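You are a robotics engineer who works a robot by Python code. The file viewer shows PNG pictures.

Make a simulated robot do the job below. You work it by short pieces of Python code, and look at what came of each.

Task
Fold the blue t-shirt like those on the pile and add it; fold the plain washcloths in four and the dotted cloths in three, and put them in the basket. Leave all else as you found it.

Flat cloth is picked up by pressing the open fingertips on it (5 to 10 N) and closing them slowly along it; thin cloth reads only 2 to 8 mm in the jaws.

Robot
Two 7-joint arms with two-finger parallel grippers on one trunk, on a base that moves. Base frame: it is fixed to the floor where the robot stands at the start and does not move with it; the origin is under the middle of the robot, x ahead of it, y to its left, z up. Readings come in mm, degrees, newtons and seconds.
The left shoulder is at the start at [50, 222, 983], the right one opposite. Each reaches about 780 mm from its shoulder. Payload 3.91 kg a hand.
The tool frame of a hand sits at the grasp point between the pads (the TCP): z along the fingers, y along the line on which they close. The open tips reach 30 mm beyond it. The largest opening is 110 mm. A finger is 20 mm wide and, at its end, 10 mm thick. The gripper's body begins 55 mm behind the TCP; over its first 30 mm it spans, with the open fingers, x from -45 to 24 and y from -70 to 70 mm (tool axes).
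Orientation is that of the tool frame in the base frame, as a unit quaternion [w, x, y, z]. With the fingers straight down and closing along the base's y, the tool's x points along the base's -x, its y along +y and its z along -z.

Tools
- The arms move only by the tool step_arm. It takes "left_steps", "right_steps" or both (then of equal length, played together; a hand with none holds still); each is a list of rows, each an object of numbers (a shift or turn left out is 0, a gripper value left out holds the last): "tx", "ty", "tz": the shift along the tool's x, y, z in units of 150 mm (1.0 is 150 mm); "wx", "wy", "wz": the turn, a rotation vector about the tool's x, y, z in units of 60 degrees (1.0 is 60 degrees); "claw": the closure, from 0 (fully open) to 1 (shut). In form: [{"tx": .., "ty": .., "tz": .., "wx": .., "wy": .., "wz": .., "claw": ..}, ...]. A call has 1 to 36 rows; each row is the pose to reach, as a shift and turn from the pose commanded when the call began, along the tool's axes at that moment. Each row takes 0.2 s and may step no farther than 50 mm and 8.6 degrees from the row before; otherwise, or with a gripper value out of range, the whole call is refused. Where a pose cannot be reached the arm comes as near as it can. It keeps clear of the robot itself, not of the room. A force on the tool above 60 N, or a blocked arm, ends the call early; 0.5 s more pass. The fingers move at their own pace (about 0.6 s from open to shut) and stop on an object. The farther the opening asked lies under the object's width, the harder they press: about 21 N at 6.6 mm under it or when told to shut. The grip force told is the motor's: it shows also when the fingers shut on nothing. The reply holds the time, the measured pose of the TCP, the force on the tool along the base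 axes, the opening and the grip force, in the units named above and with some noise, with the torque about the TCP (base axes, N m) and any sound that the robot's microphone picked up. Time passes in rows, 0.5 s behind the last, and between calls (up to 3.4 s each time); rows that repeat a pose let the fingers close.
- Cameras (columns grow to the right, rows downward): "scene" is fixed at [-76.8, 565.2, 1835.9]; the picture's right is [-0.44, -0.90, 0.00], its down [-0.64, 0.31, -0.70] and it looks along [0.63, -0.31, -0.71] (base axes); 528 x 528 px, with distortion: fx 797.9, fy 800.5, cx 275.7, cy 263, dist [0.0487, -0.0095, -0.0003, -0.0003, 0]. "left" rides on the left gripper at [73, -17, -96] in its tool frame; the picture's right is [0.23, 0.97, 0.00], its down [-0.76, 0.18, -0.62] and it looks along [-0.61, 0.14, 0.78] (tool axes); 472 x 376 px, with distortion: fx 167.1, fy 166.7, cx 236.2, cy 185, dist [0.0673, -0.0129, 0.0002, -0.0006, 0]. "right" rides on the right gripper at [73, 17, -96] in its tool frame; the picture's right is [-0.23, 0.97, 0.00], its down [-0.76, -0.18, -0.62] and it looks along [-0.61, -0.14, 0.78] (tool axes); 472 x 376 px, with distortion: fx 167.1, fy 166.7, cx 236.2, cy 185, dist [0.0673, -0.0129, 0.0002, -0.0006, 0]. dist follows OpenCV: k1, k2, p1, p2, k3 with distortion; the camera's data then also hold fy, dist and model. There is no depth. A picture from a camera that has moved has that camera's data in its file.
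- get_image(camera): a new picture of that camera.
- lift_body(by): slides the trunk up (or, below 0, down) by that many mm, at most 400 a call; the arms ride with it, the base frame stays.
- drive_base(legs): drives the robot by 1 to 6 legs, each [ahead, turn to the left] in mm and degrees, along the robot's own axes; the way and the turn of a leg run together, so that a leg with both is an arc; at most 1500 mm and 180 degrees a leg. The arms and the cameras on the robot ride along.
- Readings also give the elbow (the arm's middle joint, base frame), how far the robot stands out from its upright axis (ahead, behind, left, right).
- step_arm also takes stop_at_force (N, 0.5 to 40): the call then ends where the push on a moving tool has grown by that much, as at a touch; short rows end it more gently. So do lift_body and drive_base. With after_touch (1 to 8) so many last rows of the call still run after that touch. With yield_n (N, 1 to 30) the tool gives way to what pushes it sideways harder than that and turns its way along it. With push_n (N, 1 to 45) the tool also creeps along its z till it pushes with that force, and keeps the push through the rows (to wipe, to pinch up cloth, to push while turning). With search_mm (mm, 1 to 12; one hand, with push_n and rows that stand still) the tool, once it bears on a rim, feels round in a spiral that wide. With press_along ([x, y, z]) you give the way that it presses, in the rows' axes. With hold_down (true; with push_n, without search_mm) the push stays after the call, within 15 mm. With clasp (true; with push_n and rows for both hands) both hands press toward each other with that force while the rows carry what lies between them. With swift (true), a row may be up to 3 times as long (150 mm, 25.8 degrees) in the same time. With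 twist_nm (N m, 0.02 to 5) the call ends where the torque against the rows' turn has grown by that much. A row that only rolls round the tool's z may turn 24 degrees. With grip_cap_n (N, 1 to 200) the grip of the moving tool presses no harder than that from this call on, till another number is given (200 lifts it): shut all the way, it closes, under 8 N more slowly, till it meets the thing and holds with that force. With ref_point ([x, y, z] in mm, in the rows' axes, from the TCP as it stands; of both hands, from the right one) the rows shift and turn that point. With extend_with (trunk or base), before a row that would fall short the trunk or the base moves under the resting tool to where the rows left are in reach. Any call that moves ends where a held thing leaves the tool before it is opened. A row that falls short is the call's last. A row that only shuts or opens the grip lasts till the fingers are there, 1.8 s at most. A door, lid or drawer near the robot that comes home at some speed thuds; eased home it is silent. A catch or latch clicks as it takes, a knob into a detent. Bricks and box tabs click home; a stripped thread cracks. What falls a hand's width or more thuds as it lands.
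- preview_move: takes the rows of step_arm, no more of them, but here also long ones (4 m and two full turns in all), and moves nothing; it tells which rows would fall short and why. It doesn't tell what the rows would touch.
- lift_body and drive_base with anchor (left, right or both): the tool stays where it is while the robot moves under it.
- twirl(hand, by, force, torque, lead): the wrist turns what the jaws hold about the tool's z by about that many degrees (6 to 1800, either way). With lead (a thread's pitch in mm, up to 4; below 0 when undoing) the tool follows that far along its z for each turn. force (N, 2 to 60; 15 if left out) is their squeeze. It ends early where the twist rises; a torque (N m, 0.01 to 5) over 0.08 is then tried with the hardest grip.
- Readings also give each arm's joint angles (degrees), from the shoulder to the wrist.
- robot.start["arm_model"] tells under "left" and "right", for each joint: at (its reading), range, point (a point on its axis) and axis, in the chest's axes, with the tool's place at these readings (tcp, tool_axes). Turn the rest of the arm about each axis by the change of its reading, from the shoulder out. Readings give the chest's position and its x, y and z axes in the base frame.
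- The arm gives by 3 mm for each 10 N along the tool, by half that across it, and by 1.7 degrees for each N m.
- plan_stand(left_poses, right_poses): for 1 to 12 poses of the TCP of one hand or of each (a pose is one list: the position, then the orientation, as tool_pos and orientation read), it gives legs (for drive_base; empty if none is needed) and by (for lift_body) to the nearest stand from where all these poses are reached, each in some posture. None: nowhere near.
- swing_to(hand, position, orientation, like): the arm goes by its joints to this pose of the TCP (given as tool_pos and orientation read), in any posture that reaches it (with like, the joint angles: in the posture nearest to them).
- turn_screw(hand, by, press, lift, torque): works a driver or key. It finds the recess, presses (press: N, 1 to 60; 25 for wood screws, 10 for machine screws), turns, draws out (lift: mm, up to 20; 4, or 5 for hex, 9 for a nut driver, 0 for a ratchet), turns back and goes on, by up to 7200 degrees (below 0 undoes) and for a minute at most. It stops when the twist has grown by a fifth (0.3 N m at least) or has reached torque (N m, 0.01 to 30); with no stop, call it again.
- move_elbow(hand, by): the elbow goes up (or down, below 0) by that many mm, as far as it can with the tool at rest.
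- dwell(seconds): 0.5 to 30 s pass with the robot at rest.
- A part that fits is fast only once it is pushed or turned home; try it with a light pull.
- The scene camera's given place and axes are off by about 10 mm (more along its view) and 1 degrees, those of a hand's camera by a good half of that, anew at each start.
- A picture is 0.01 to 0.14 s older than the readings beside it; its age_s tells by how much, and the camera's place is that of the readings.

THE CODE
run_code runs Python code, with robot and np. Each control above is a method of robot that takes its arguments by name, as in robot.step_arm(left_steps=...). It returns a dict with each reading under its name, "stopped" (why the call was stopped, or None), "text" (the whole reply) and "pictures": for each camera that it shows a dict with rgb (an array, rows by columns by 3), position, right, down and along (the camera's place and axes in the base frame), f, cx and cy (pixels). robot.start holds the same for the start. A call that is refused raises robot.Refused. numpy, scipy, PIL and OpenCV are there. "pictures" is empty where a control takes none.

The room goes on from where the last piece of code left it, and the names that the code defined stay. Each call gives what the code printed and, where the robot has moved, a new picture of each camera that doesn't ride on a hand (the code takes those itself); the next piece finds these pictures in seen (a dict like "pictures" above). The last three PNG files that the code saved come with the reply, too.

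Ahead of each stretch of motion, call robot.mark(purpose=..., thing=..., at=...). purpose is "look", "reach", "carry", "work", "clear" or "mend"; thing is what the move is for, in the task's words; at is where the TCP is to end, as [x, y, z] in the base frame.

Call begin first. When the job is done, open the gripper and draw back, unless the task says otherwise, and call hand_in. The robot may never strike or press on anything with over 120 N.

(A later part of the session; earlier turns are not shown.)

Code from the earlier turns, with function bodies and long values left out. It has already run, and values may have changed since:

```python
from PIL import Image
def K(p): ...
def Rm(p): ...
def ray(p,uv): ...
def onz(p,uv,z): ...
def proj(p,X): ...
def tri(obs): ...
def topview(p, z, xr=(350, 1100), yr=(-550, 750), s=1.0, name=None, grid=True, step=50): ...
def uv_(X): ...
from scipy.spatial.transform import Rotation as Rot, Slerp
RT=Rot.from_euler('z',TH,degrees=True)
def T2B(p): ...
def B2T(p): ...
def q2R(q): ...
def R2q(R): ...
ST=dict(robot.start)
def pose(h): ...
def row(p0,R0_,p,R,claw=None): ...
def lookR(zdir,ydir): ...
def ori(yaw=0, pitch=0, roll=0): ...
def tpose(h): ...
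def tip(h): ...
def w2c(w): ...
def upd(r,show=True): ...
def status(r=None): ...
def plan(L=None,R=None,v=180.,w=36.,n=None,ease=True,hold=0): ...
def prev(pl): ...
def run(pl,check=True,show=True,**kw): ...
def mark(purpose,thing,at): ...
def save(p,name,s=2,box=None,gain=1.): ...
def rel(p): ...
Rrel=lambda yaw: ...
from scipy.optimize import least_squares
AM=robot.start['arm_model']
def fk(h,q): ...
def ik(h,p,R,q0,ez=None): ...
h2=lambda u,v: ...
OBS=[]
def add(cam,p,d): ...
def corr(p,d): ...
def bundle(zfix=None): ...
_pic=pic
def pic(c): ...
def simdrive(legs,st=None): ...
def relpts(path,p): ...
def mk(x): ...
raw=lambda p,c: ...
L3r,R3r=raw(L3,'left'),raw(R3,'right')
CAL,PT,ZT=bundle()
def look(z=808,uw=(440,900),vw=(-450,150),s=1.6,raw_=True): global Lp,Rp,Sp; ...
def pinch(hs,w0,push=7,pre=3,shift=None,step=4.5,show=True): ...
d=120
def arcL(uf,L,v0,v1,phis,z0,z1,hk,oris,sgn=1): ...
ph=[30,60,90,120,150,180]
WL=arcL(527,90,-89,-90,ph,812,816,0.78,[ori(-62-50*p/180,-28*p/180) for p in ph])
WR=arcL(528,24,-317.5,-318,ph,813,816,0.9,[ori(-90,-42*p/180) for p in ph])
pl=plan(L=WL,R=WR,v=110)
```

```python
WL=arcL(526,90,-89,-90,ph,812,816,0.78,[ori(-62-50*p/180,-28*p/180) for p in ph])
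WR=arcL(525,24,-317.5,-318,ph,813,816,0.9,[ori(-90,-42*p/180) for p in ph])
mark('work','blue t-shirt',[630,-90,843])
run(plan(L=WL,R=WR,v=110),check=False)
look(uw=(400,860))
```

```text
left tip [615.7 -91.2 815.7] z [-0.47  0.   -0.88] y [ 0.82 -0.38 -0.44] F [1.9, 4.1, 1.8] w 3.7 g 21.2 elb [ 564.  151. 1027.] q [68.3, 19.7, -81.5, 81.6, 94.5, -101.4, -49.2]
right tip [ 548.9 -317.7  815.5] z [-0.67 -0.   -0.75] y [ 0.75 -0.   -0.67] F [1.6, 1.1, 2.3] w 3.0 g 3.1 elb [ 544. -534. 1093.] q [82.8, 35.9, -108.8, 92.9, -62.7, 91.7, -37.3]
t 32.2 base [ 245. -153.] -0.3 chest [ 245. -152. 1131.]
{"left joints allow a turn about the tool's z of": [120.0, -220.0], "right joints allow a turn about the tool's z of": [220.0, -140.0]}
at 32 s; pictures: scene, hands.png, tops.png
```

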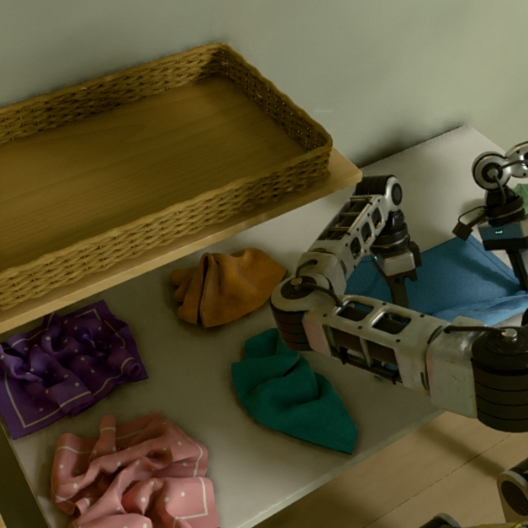

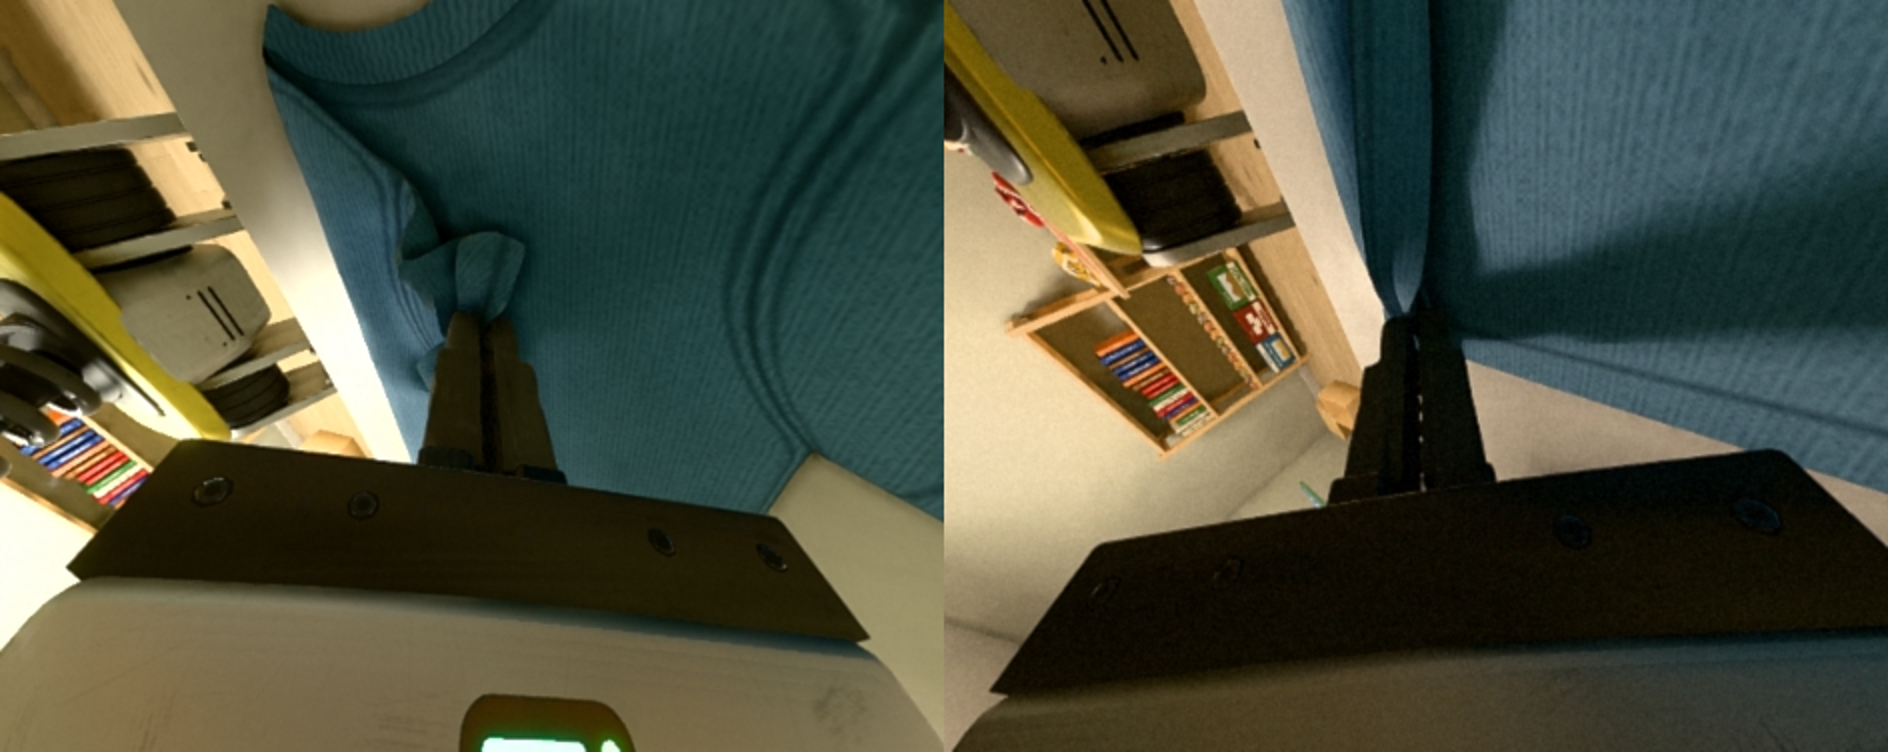

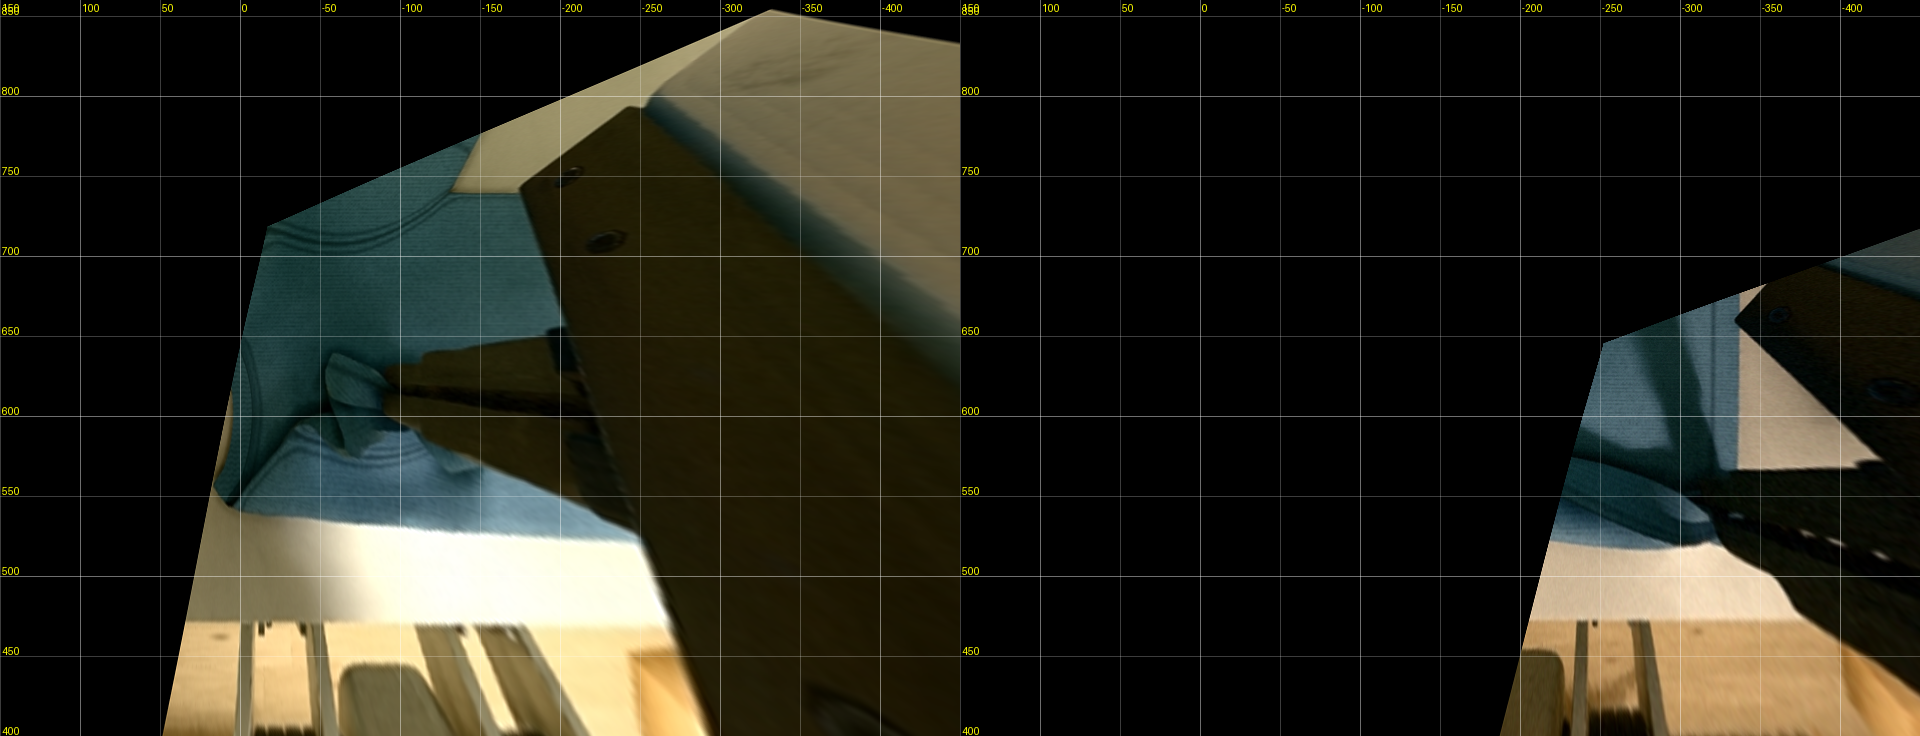

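```python
HIST=[]
# camera mounts (raw) relative to the tool
MOUNT={}
for h in('left','right'):
    p=_pic(h);tp,tR=tpose(h); MOUNT[h]=(tR.inv().apply(p['position']-tp),[tR.inv().apply(p[k]) for k in('right','down','along')],p)
def camat(h,posB,q):
    tp,tR=B2T(posB),RT.inv()*q2R(q);m=MOUNT[h];p=dict(m[2]);p['position']=tp+tR.apply(m[0]);p['right'],p['down'],p['along']=[tR.apply(a) for a in m[1]];return p
L5=camat('left',[553.8,-24.9,836.2],[-0.002,0.425,0.905,-0.002]);R5=camat('right',[646.4,-237.3,832.3],[0.001,0.663,0.748,-0.001])
add('left',L5,dict(ns=(443,211),na=(486,409),nn=(893,337),fn=(926,441)))
LINES=[]
def addl(cam,praw,z,pts,kind):
    for u,v in pts: LINES.append((cam,praw,proj(corr(praw,CAL[cam]),[u,v,z])[0],kind))
addl('left',raw(Lp,'left'),808,[(471.5,20),(470,-250)],'edge');addl('right',raw(Rp,'right'),808,[(472,-200),(473,-365)],'edge')
addl('left',L5,808,[(458,-60),(458,-300)],'edge');addl('right',R5,808,[(461,-270),(461,-400)],'edge')
addl('left',L3r,808.5,[(457,0),(457,-240)],'edge')
addl('right',R5,808,[(586.5,-230),(586.5,-300)],'side');addl('right',R5,808,[(680,-334.5),(770,-334.5)],'hem')
def bundle2():
    names=sorted({o[2] for o in OBS}); x0=[0]*18+[802.5,458,0]
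    for n in names: x0+=list(PT[n])
    ci={'scene':0,'left':6,'right':12}; ix=lambda k:21+2*names.index(k)
    def f(x):
        e=[]
        for cam,p,k,uv in OBS:
            i=ix(k); e+=list((proj(corr(p,x[ci[cam]:ci[cam]+6]),[x[i],x[i+1],x[18]+(2 if k in('teal','org') else 0)])[0]-uv)/0.7)
        for cam,p,uv,kind in LINES:
            X=onz(corr(p,x[ci[cam]:ci[cam]+6]),uv,x[18]-(1.5 if kind=='edge' else 0))
            if kind=='edge': e.append((X[0]-x[19]-x[20]*X[1]/1000)/1.2)
            else:
                a,b=('na','nh') if kind=='side' else('nh','fh');A=x[ix(a):ix(a)+2];B=x[ix(b):ix(b)+2];t=(B-A)/np.linalg.norm(B-A);d=X[:2]-A
                e.append((t[0]*d[1]-t[1]*d[0])/1.)
        for h,uv in(('left',h2(483,318)),('right',h2(471,312))):
            p=MOUNT[h][2];tp,tR=tpose(h); o,dd=ray(corr(p,x[ci[h]:ci[h]+6]),uv);o=tR.inv().apply(o-tp);dd=tR.inv().apply(dd);X=o+dd*(29-o[2])/dd[2]; e+=[(X[0]-6)/3,X[1]/1.]
        e+=list(x[:6]/np.array([7,7,12,.6,.6,.6]))+list(x[6:18]/np.array([3.5,3.5,6,.35,.35,.35]*2)); e.append((x[18]-803)/0.7)
        return e
    s=least_squares(f,np.array(x0,float),loss='soft_l1'); x=s.x
    print('z',x[18:21].round(1),'rms',np.sqrt(np.mean(np.square(s.fun))).round(2)); C={c:x[i:i+6] for c,i in ci.items()}
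    print({c:v.round(2) for c,v in C.items()})
    pts={n:x[ix(n):ix(n)+2].round(1) for n in names}; print(pts); return C,pts,x[18]
CAL,PT,ZT=bundle2()
def look(z=804,uw=(420,880),vw=(-450,150),s=1.6):
    global Lp,Rp,Sp
    Lp,Rp,Sp=pic('left'),pic('right'),pic('scene'); HIST.append(dict(left=Lp,right=Rp,scene=Sp,t=ST['t']))
    a=np.hstack([Lp['rgb'],Rp['rgb']]); Image.fromarray(a).resize((1888,752),Image.BICUBIC).save('hands.png')
    if z:
        a=np.hstack([np.array(topview(p,z,uw,vw,s)) for p in (Lp,Rp)]); Image.fromarray(a).save('tops.png')
look(); topview(Sp,804,(420,880),(-450,150),1.6,'t1.png')
```

```text
z [ 8.019e+02  4.571e+02 -1.000e-01] rms 0.98
{'scene': array([ 1.71,  0.21, 11.96, -0.2 ,  0.1 ,  0.64]), 'left': array([-4.49, -1.42,  0.7 , -0.33,  0.17, -0.61]), 'right': array([-0.7 , -3.78,  7.86, -0.09,  0.1 , -0.47])}
{'fa': array([ 855.5, -127.2]), 'fc': array([ 895.4, -148.5]), 'fh': array([ 853.7, -333.2]), 'fn': array([766.9,  21.9]), 'fs': array([940.2, -72.5]), 'k1': array([470.6, 344.2]), 'na': array([ 585. , -130.1]), 'nc': array([ 550.5, -145.7]), 'nh': array([ 586.5, -334.3]), 'nn': array([674.4,  22.3]), 'ns': array([504.4, -72.8]), 'org': array([824. ,   5.4]), 'p1': array([744.7, 318.2]), 'p2': array([752.5, 533.2]), 'teal': array([462.3, 128.3])}
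at 32 s; pictures: hands.png, tops.png, t1.png
```

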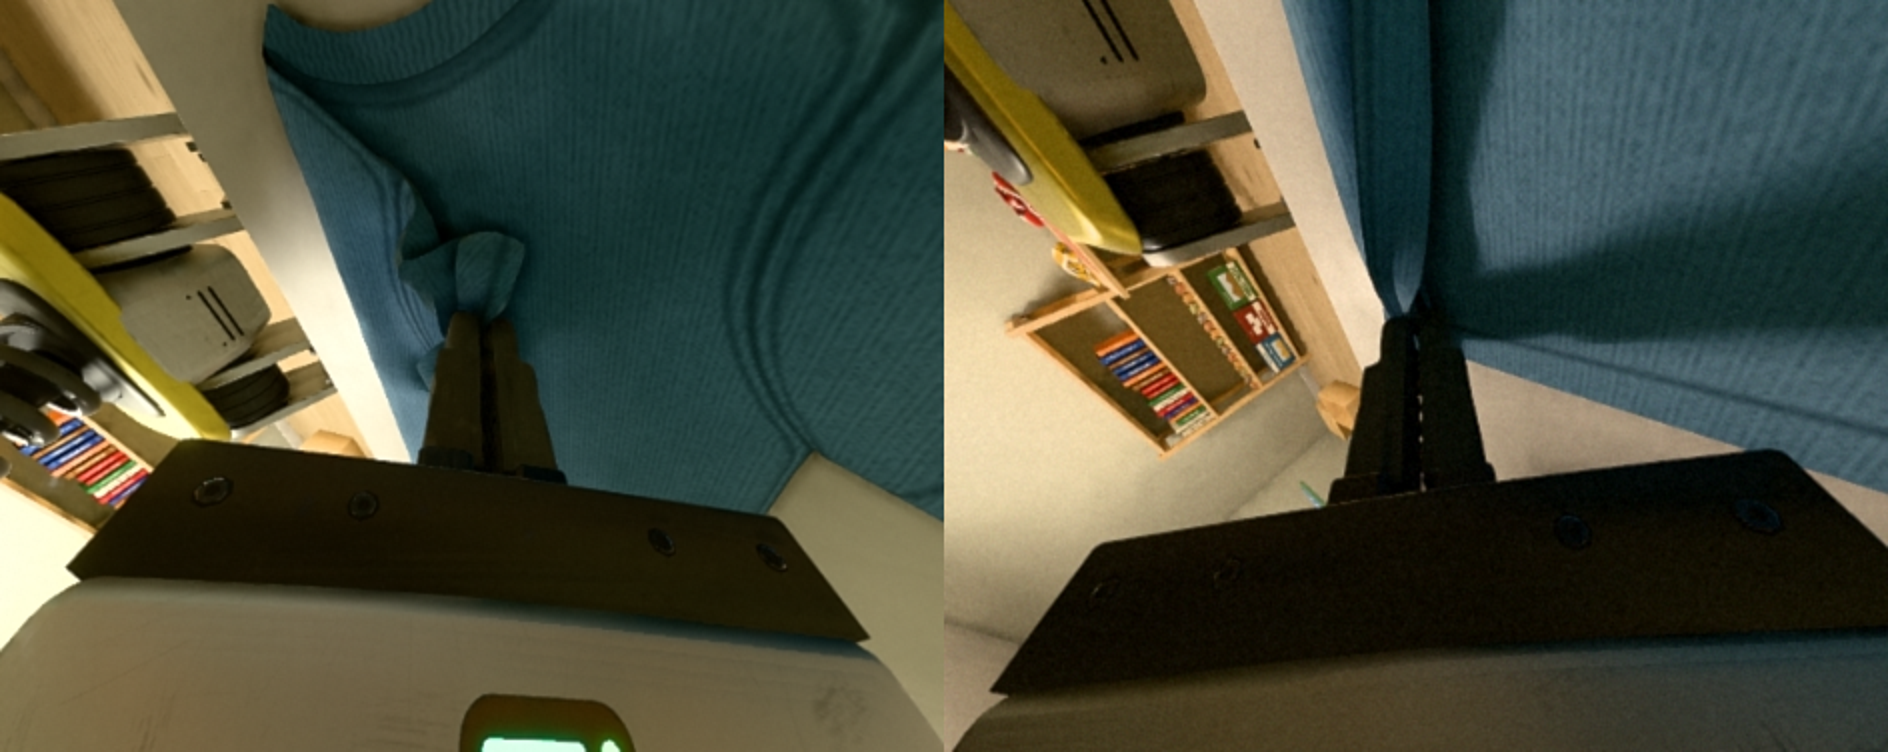

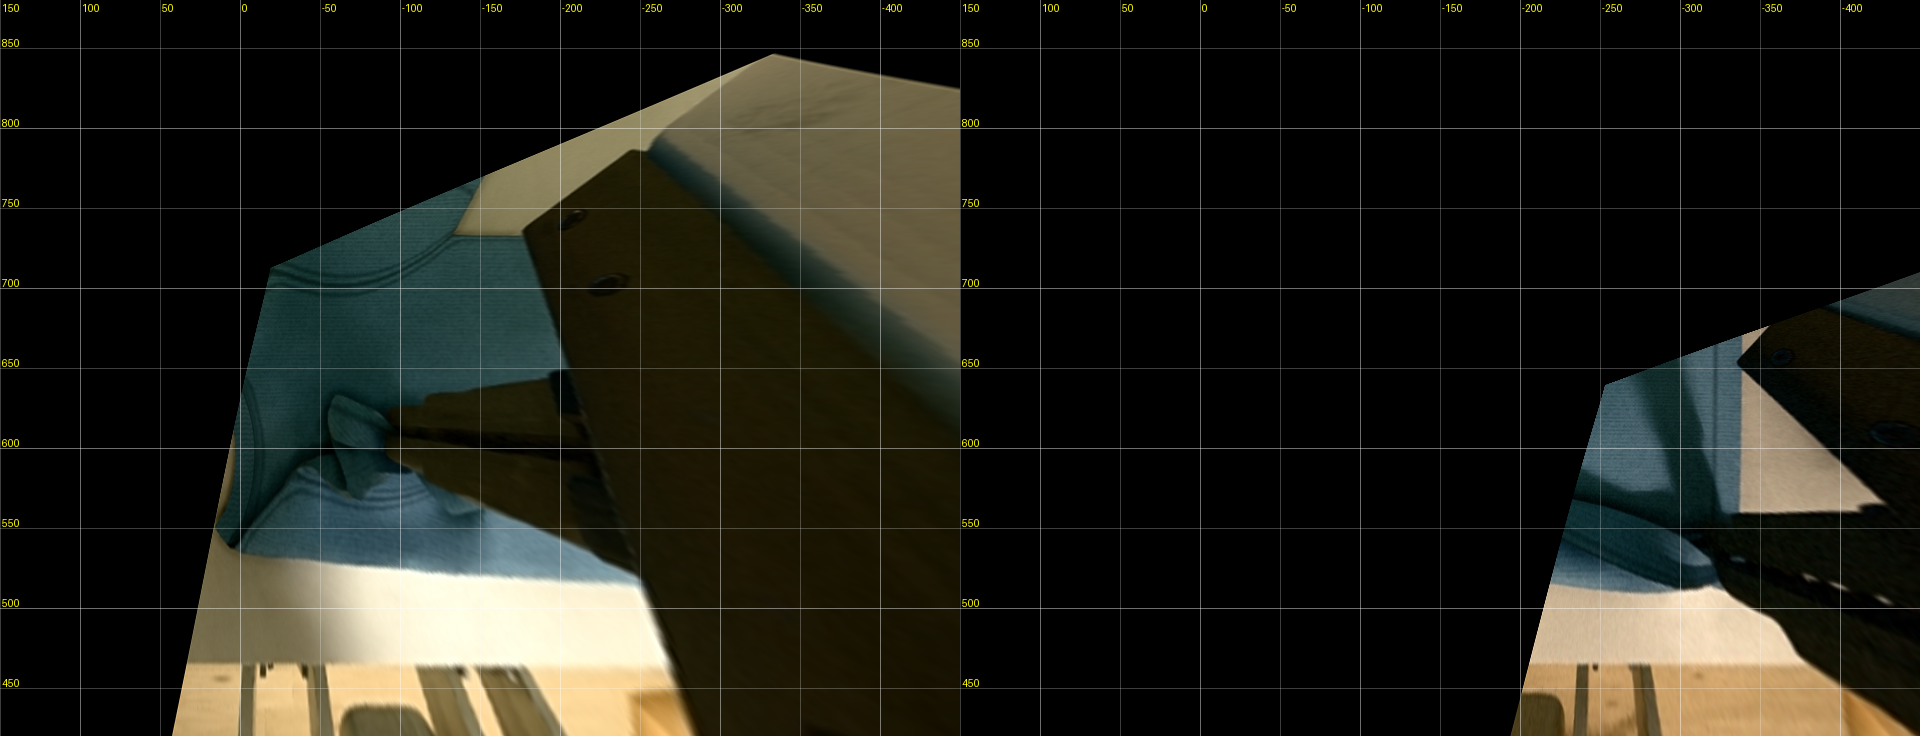

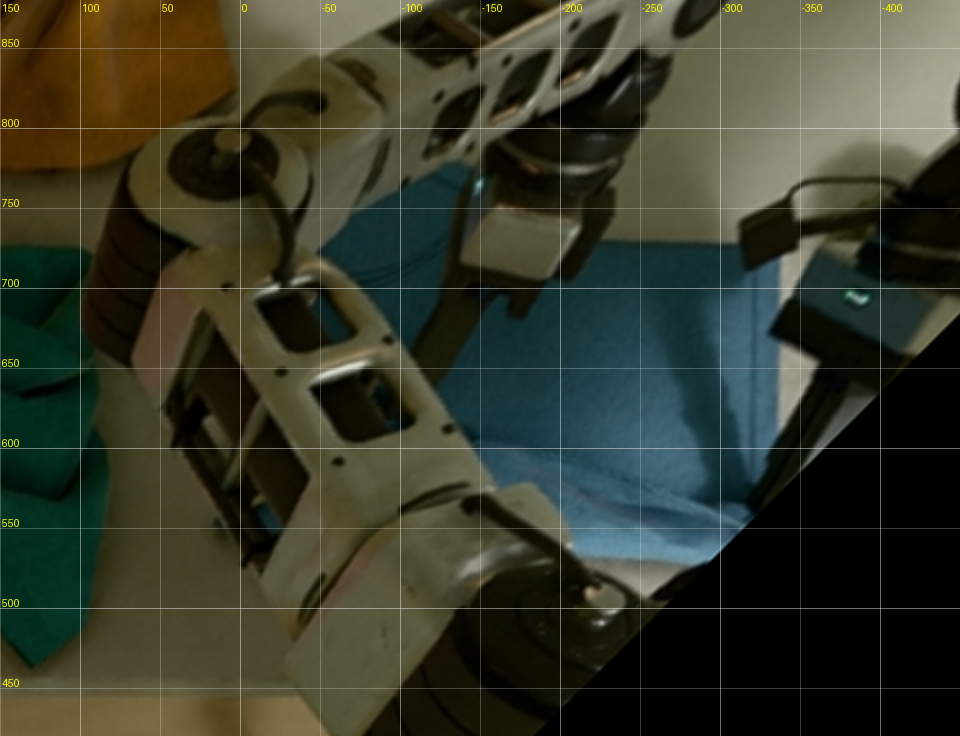

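```python
mark('clear','blue t-shirt',[700,-100,895])
run(plan(L=[([614,-91,819],None,20),([640,-93,840],ori(-112,-22),24),([700,-98,862],ori(-118,0),28)],
         R=[([552,-318,821],None,20),([578,-318,840],ori(-90,-34),24),([660,-320,880],ori(-90,0),28)],v=110))
look(); topview(Sp,804,(420,880),(-450,150),1.6,'t1.png')
```

```text
left tip [701.3 -93.2 849.3] z [-0.03  0.01 -1.  ] y [ 0.89 -0.46 -0.03] F [-0.4, 1.8, 0.0] w 27.3 g 0.0 elb [ 572.  162. 1067.] q [76.0, 21.9, -82.5, 89.9, 78.1, -93.2, -50.5]
right tip [ 659.6 -320.1  878.9] z [-0.02 -0.   -1.  ] y [ 1.    0.   -0.02] F [1.5, 1.5, -0.2] w 27.4 g 0.0 elb [ 520. -569. 1155.] q [96.9, 44.2, -104.4, 110.4, -88.3, 79.5, -24.9]
t 35.2 base [ 245. -153.] -0.3 chest [ 252. -152. 1133.]
{"left joints allow a turn about the tool's z of": [120.0, -230.0], "right joints allow a turn about the tool's z of": [190.0, -140.0], 'the left forearm leant on something, up to 58 N': '', 'hardest press of base, trunk or arm so far': '58 N'}
at 35 s; hardest press of base, trunk or arm so far: 58 N; pictures: scene, hands.png, tops.png, t1.png
```

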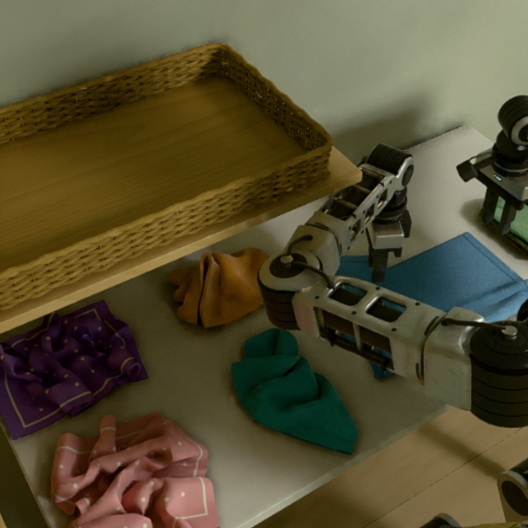

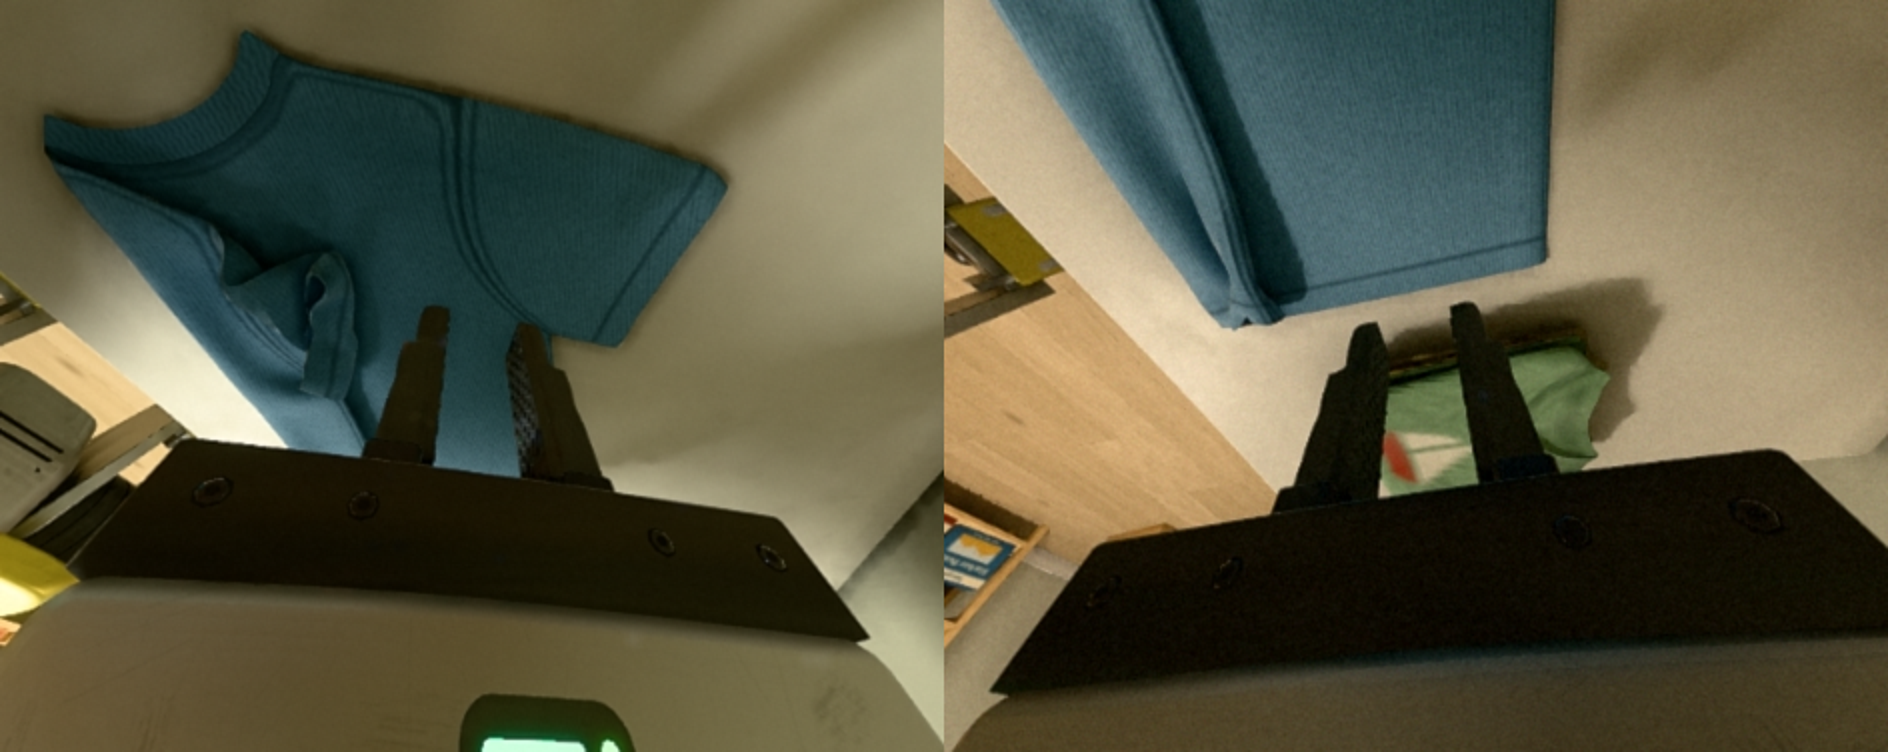

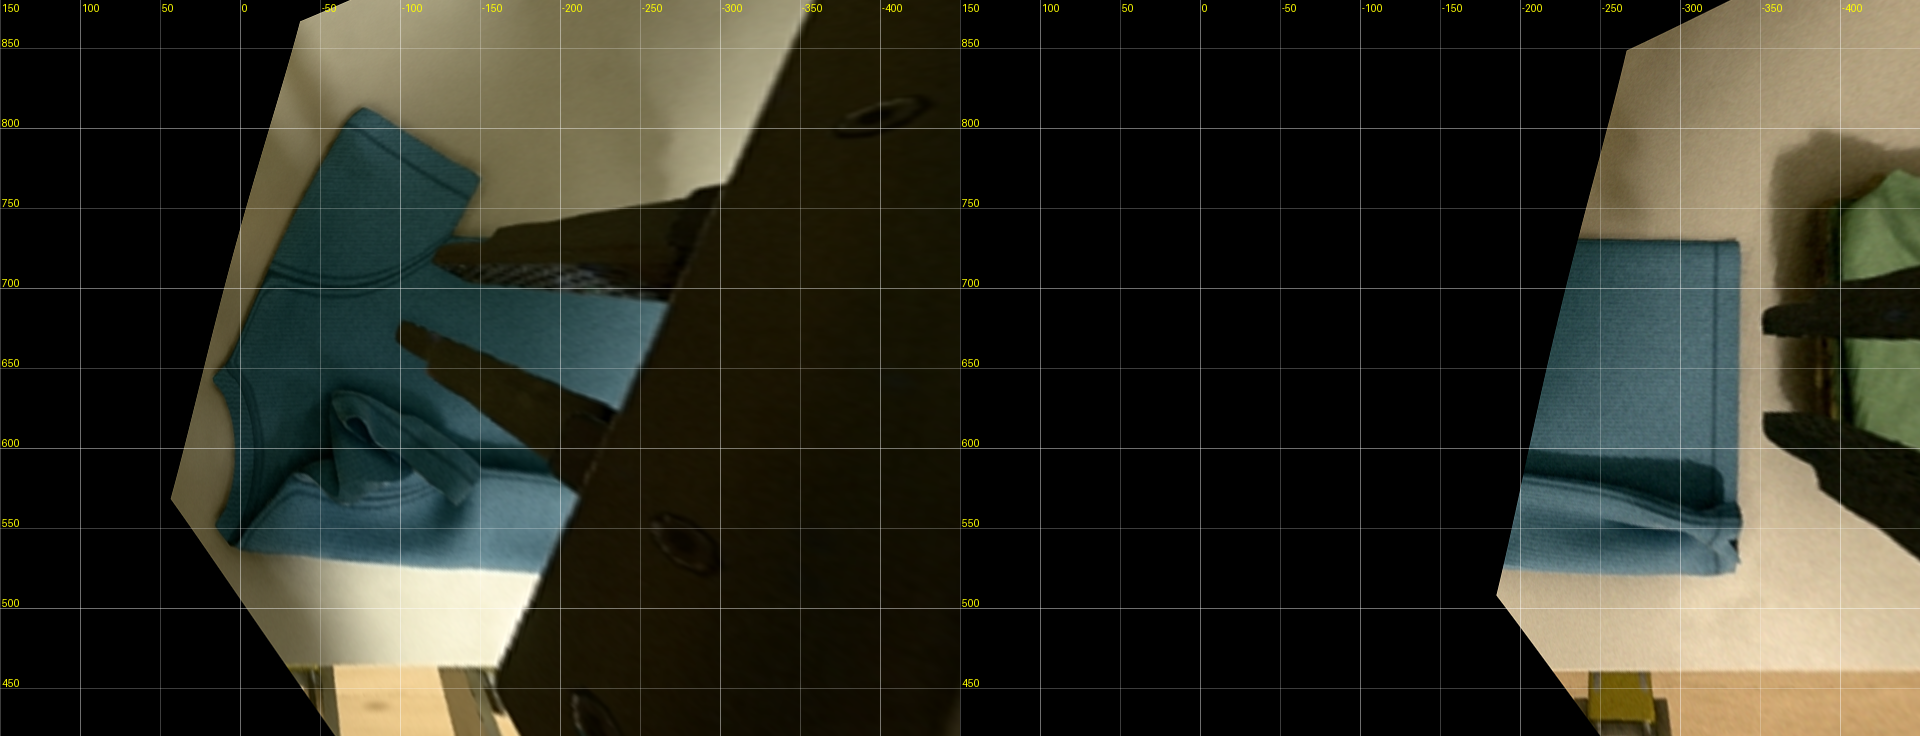

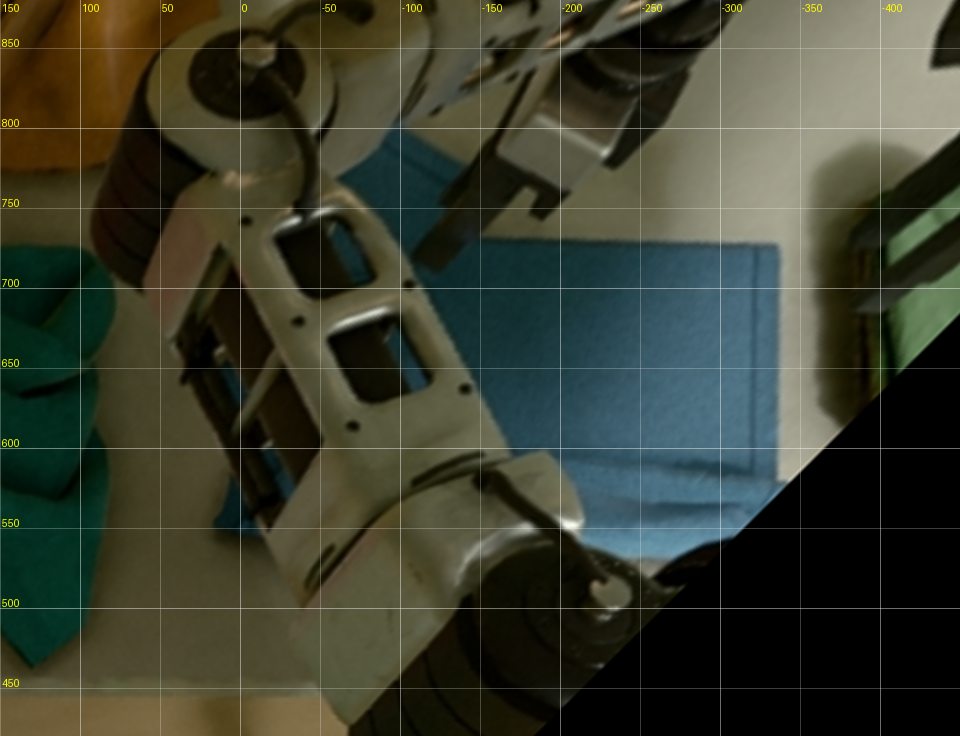

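```python
mark('mend','blue t-shirt',[700,-98,858])
r=robot.step_arm(left_steps=[dict(tz=k/150) for k in(8,20,30,34)]); upd(r)
look(); save(Lp,'a.png',5,(60,40,290,240),1.8)
```

```text
left tip [700.1 -97.  828. ] z [-0. -0. -1.] y [ 0.88 -0.47 -0.  ] F [0.8, 2.9, 2.1] w 27.3 g 0.1 elb [ 569.  160. 1054.] q [73.4, 21.6, -83.7, 88.9, 74.8, -89.8, -51.3]
right tip [ 654.7 -320.3  881.4] z [-0.01 -0.   -1.  ] y [ 1.    0.   -0.01] F [1.1, 0.1, -0.3] w 27.4 g 0.1 elb [ 520. -569. 1155.] q [96.8, 44.1, -104.5, 110.3, -88.4, 79.4, -24.9]
t 36.9 base [ 245. -153.] -0.3 chest [ 245. -152. 1133.]
{"left joints allow a turn about the tool's z of": [120.0, -240.0], 'the left forearm leant on something, up to 56 N': '', 'hardest press of base, trunk or arm so far': '58 N'}
at 37 s; hardest press of base, trunk or arm so far: 58 N; pictures: scene, hands.png, tops.png, a.png
```

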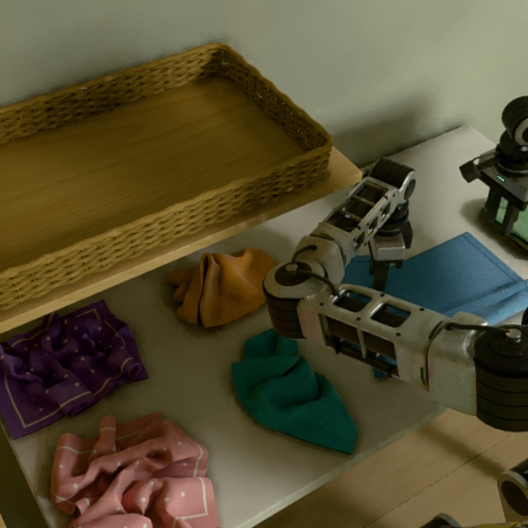

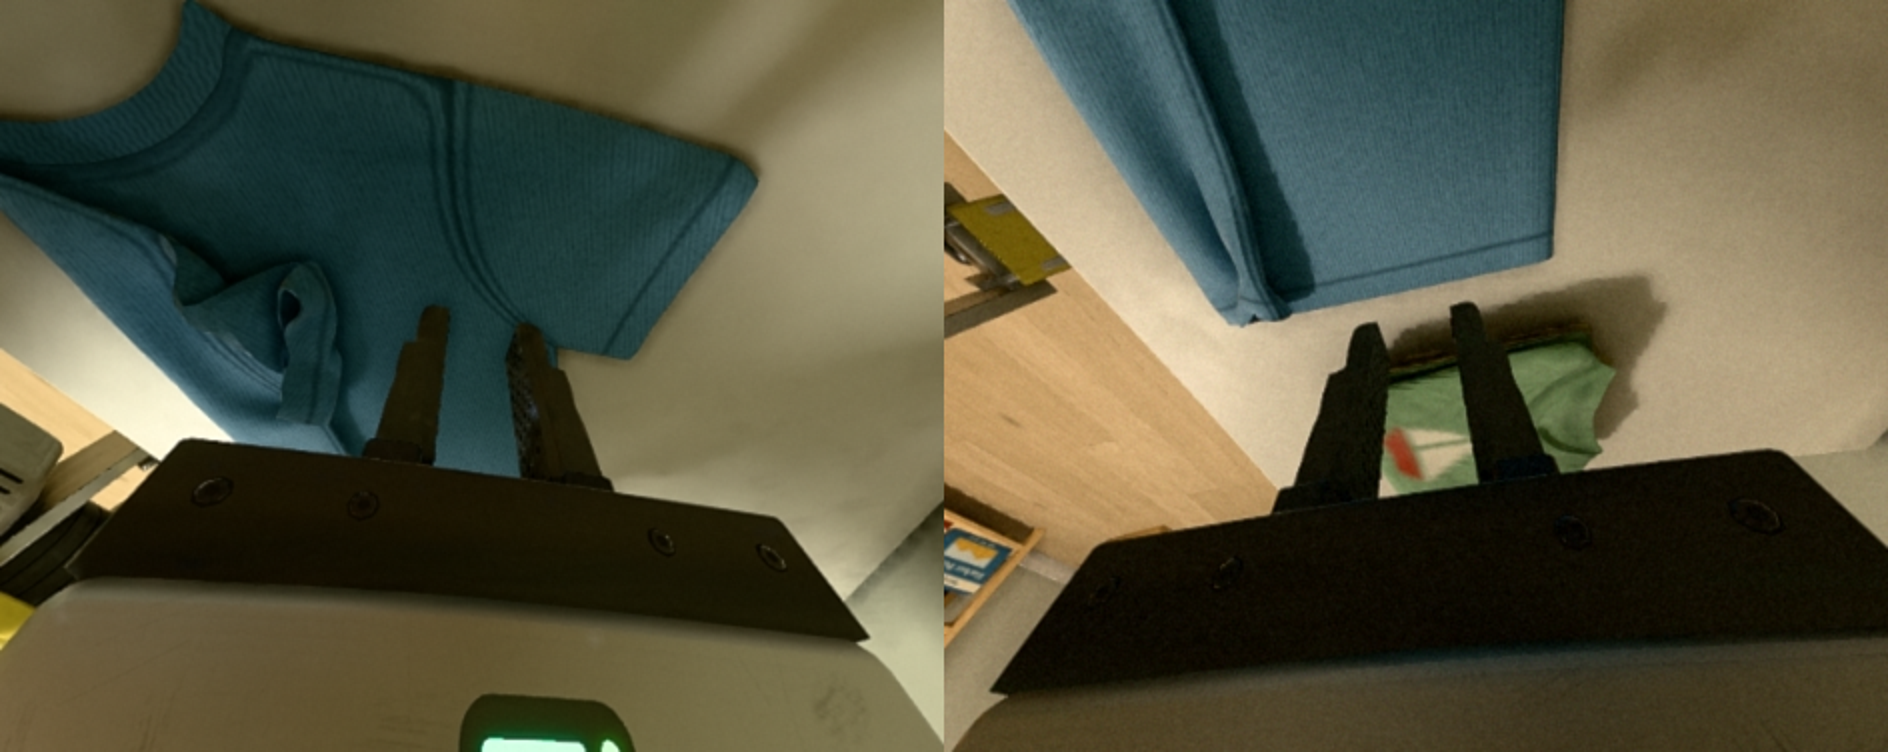

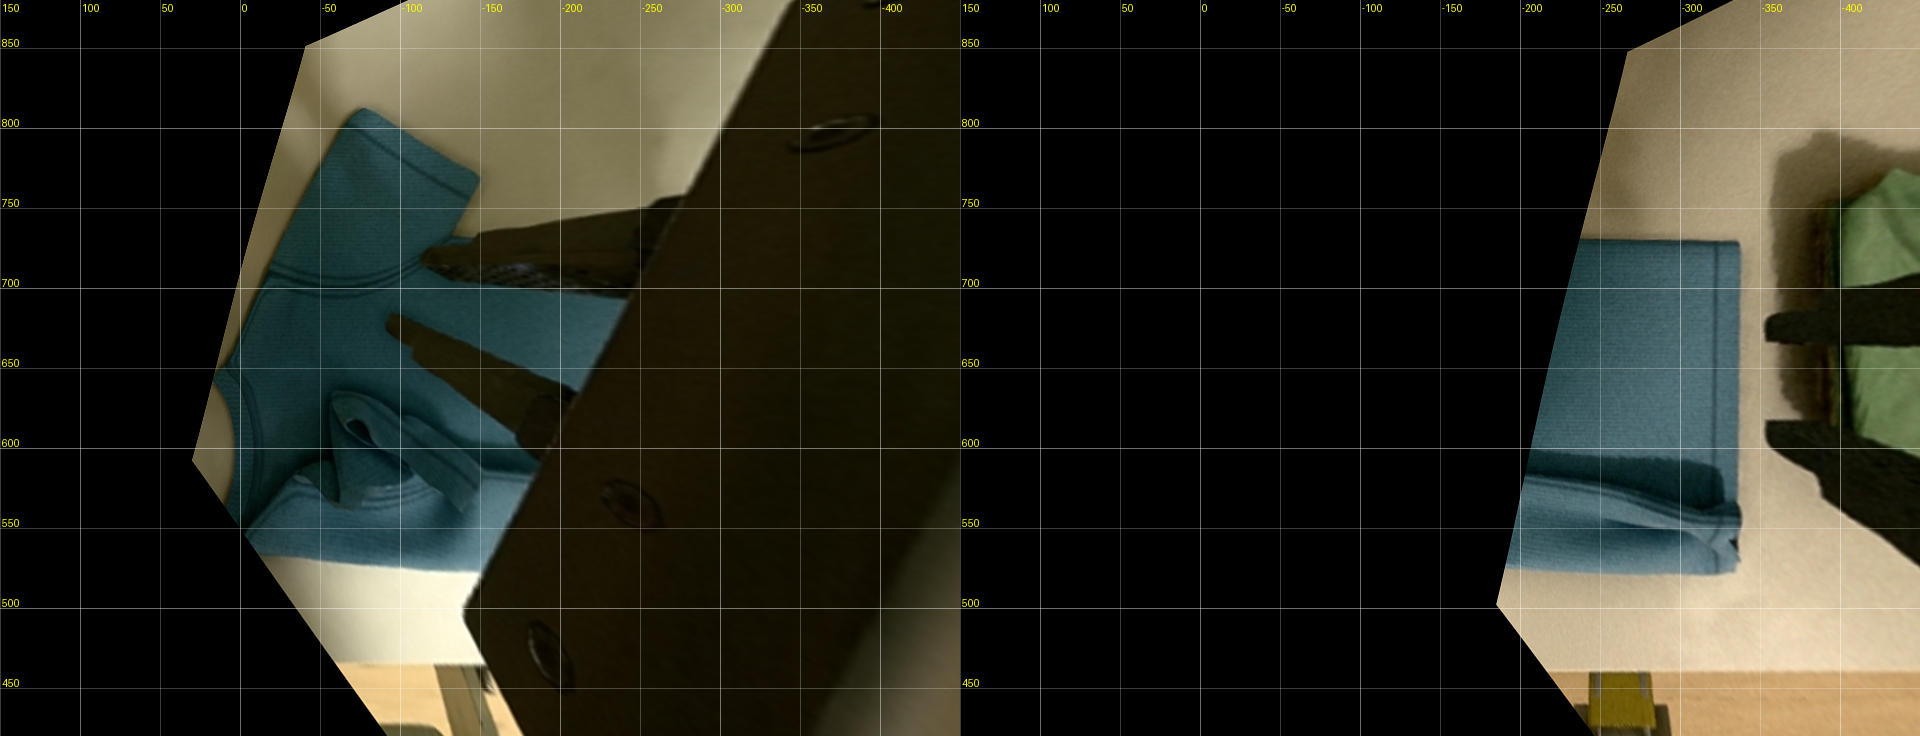

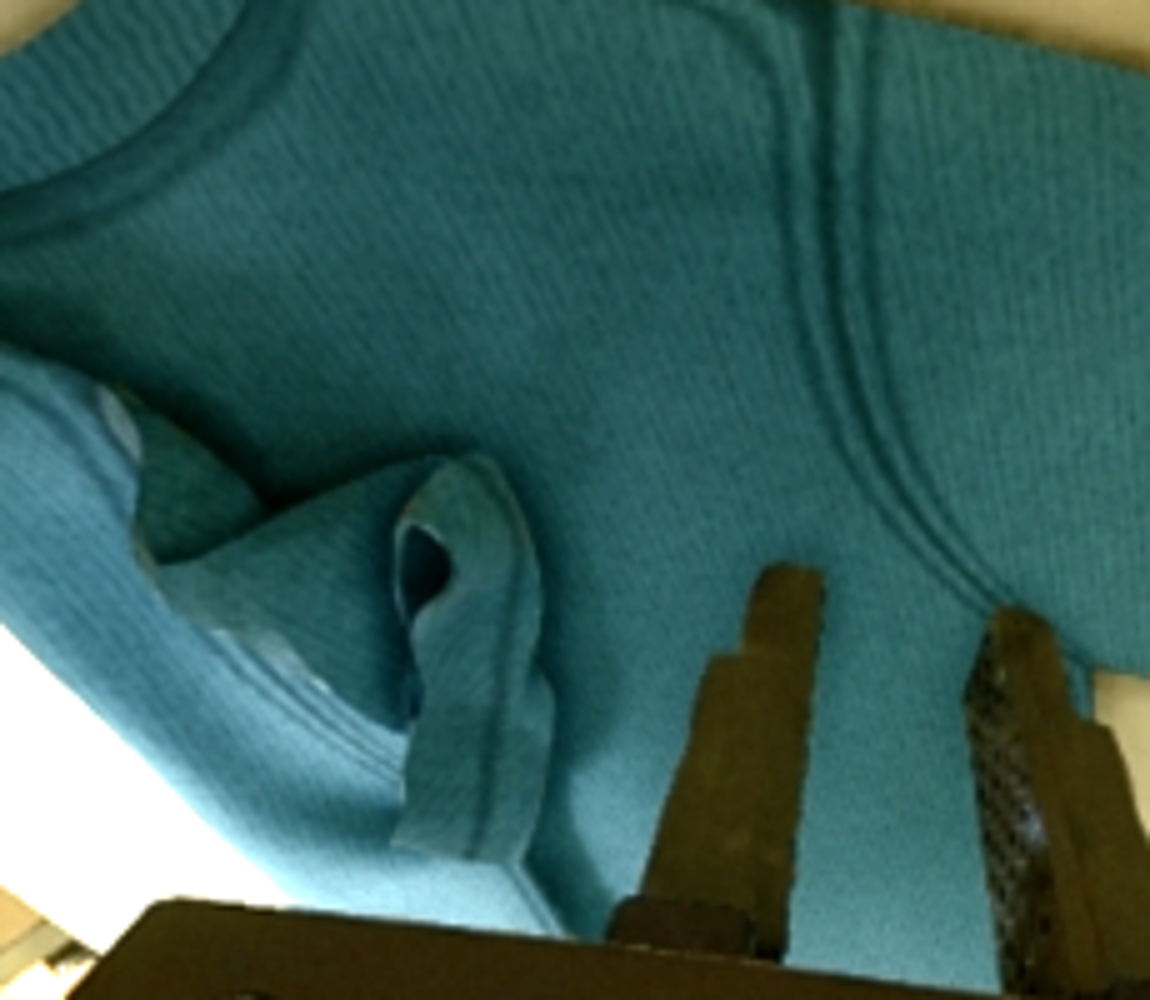

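```python
BOXES={'shelf':([668,-20,1100],[995,720,1121]),'basketfront':([680,15,1120],[700,680,1190]),'wall':([990,-900,0],[1100,900,2500]),'table':([457,-570,780],[990,560,801])}
def chest():
    return B2T(ST['chest position']),RT.inv()*Rot.from_matrix(np.array(ST['chest axes']).T)
def jac(h,q):
    p,R,pts=fk(h,q);J=np.zeros((6,7))
    for i in range(7):
        d=np.array(q,float);d[i]+=.01;p2,R2,_=fk(h,d);J[:3,i]=(p2-p)/.01;J[3:,i]=np.degrees((R2*R.inv()).as_rotvec())/.01*3
    return p,R,J
def follow(h,rows,q=None):
    q=np.array(ST[h+'_joint angles'] if q is None else q,float);p0,R0_,_=fk(h,q);rg=np.array(AM[h]['range']);out=[]
    for r in rows:
        pt=p0+R0_.apply([r.get(k,0)*150 for k in('tx','ty','tz')]);Rt=R0_*Rot.from_rotvec(np.radians([r.get(k,0)*60 for k in('wx','wy','wz')]))
        for it in range(4):
            p,R,J=jac(h,q);e=np.r_[pt-p,np.degrees((Rt*R.inv()).as_rotvec())*3]
            free=np.ones(7,bool)
            for k in range(3):
                Jf=J*free;dq=Jf.T@np.linalg.solve(Jf@Jf.T+.01*np.eye(6),e);bad=((q+dq<rg[:,0]+1)&(dq<0))|((q+dq>rg[:,1]-1)&(dq>0))
                if not bad.any():break
                free&=~bad
            q=np.clip(q+dq,rg[:,0],rg[:,1])
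        out.append(q.copy())
    return out
def spheres(h,q,dz=0):
    cp,cR=chest();p,R,pts=fk(h,q);f=lambda x:cp+cR.apply(x)+[0,0,dz]
    sh,el,wr=pts[1],pts[3],pts[5];S=[]
    S+=[('upper',f(sh+(el-sh)*t),52) for t in(.3,.5,.7,.85)]+[('elbow',f(el),62)]+[('fore',f(el+(wr-el)*t),45 if t<.35 else 36) for t in np.linspace(.15,.9,12)]+[('wrist',f(wr),50)]
    S+=[('hand',f(p+R.apply(x)),r) for x,r in(((0,0,-135),42),((-10,45,-85),32),((-10,-45,-85),32),((75,-17 if h=='left' else 17,-108),24))]
    return S,f(el),f(wr)
def clear(h,q,dz=0):
    S,el,wr=spheres(h,q,dz);best={}
    for b,(lo,hi) in BOXES.items():
        ds=[(np.linalg.norm(np.maximum(0,np.maximum(np.array(lo)-c,c-np.array(hi))))-r,n) for n,c,r in S];best[b]=min(ds)
    return best,el,wr
def safety(pl,verbose=True):
    worst=1e9
    for k,rows in pl.items():
        h=k.split('_')[0];qs=follow(h,rows);res=[clear(h,q) for q in qs];txt=[]
        for b in BOXES:
            i=int(np.argmin([r[0][b][0] for r in res]));d,n=res[i][0][b]
            if b!='table':worst=min(worst,d)
            if d<70: txt.append(f'{b}:{n} {d:.0f} (row {i+1})')
        if verbose: print(' ',h,'end elbow',res[-1][1].round(0),'q',qs[-1].round(0),txt)
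    return worst
_run=run
def run(pl,check=True,show=True,margin=15,**kw):
    w=safety(pl)
    if w<margin: raise Exception('too near %.0f'%w)
    return _run(pl,check,show,**kw)
print('at the contact',clear('left',[76.0,21.9,-82.5,89.9,78.1,-93.2,-50.5])[0]);print('now',clear('left',ST['left_joint angles']))
mark('mend','blue t-shirt',[700,-97,858])
upd(robot.move_elbow(hand='left',by=-80)); print(clear('left',ST['left_joint angles']))
```

```text
at the contact {'shelf': (np.float64(-6.6807679824463335), 'fore'), 'basketfront': (np.float64(21.97507863351953), 'fore'), 'wall': (np.float64(223.6017338694502), 'hand'), 'table': (np.float64(133.99132363855392), 'hand')}
now ({'shelf': (np.float64(15.110513945005152), 'fore'), 'basketfront': (np.float64(41.40500586219041), 'fore'), 'wall': (np.float64(222.73516849321504), 'hand'), 'table': (np.float64(109.33205379544574), 'hand')}, array([ 568.69287812,  159.92946417, 1054.06364459]), array([ 700.51650815,  -96.84373011, 1047.44716162]))
left tip [699.7 -97.  828.8] z [-0. -0. -1.] y [ 0.88 -0.47 -0.  ] F [0.7, -1.7, 0.8] w 27.3 g 0.0 elb [544. 136. 980.] q [56.5, 16.3, -60.0, 89.1, 56.4, -106.0, -58.4]
right tip [ 654.7 -320.4  881.5] z [-0.01 -0.   -1.  ] y [ 1.    0.   -0.01] F [1.1, -0.2, -1.0] w 27.4 g 0.0 elb [ 520. -569. 1155.] q [96.9, 44.2, -104.4, 110.3, -88.3, 79.6, -24.9]
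t 38.1 base [ 245. -153.] -0.3 chest [ 245. -152. 1132.]
{'hardest press of base, trunk or arm so far': '58 N'}
({'shelf': (np.float64(35.27133813785274), 'fore'), 'basketfront': (np.float64(68.68044668551141), 'fore'), 'wall': (np.float64(222.86161625316288), 'hand'), 'table': (np.float64(110.39577821642763), 'hand')}, array([543.65239531, 135.81500025, 980.16185495]), array([ 700.2706977 ,  -96.89901222, 1048.4919187 ]))
at 38 s; hardest press of base, trunk or arm so far: 58 N; pictures: scene
```

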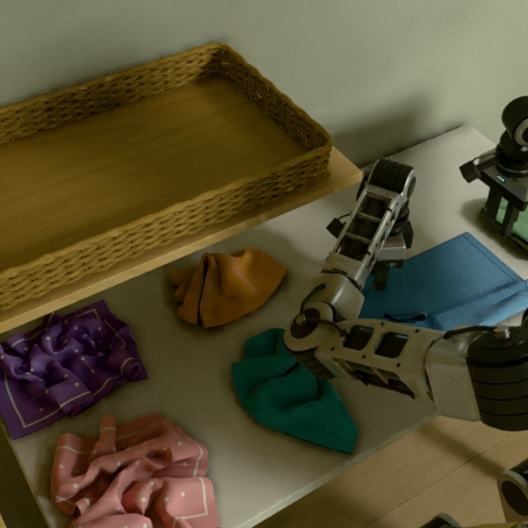

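```python
Lprev,Rprev=pic('left'),pic('right')
mark('reach','blue t-shirt',[628,-88,870])
run(plan(L=[([680,-94,838],ori(-118,8),30),([628,-88,840],ori(-118,0),34)],R=[([620,-316,862],None,27),([566,-312,842],ori(-90,0),27)],v=120))
look(812,(480,760),(-380,50),2.2); save(Lp,'a.png',5,(120,60,350,240),1.8)
```

```text
left end elbow [523. 162. 962.] q [  51.   22.  -59.  108.   58. -112.  -47.] ['shelf:fore 34 (row 1)', 'basketfront:fore 69 (row 1)']
  right end elbow [ 506. -585. 1137.] q [  93.   48. -109.  129.  -99.   76.   -8.] []
left tip [627.8 -89.  838.8] z [ 0.  0. -1.] y [ 0.88 -0.47  0.  ] F [1.7, 0.5, 1.8] w 33.3 g 0.1 elb [ 543.  183. 1010.] q [62.3, 26.1, -72.8, 108.4, 67.4, -101.3, -41.6]
right tip [ 571.6 -311.6  840.3] z [-0.    0.01 -1.  ] y [ 1.  0. -0.] F [0.2, 0.6, 0.4] w 27.4 g 0.0 elb [ 508. -583. 1139.] q [93.4, 47.7, -110.1, 127.8, -99.0, 74.5, -9.5]
t 40.7 base [ 245. -153.] -0.3 chest [ 245. -152. 1133.]
{"left joints allow a turn about the tool's z of": [130.0, -220.0], "right joints allow a turn about the tool's z of": [180.0, -160.0], 'hardest press of base, trunk or arm so far': '58 N'}
at 41 s; hardest press of base, trunk or arm so far: 58 N; pictures: scene, hands.png, tops.png, a.png
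```

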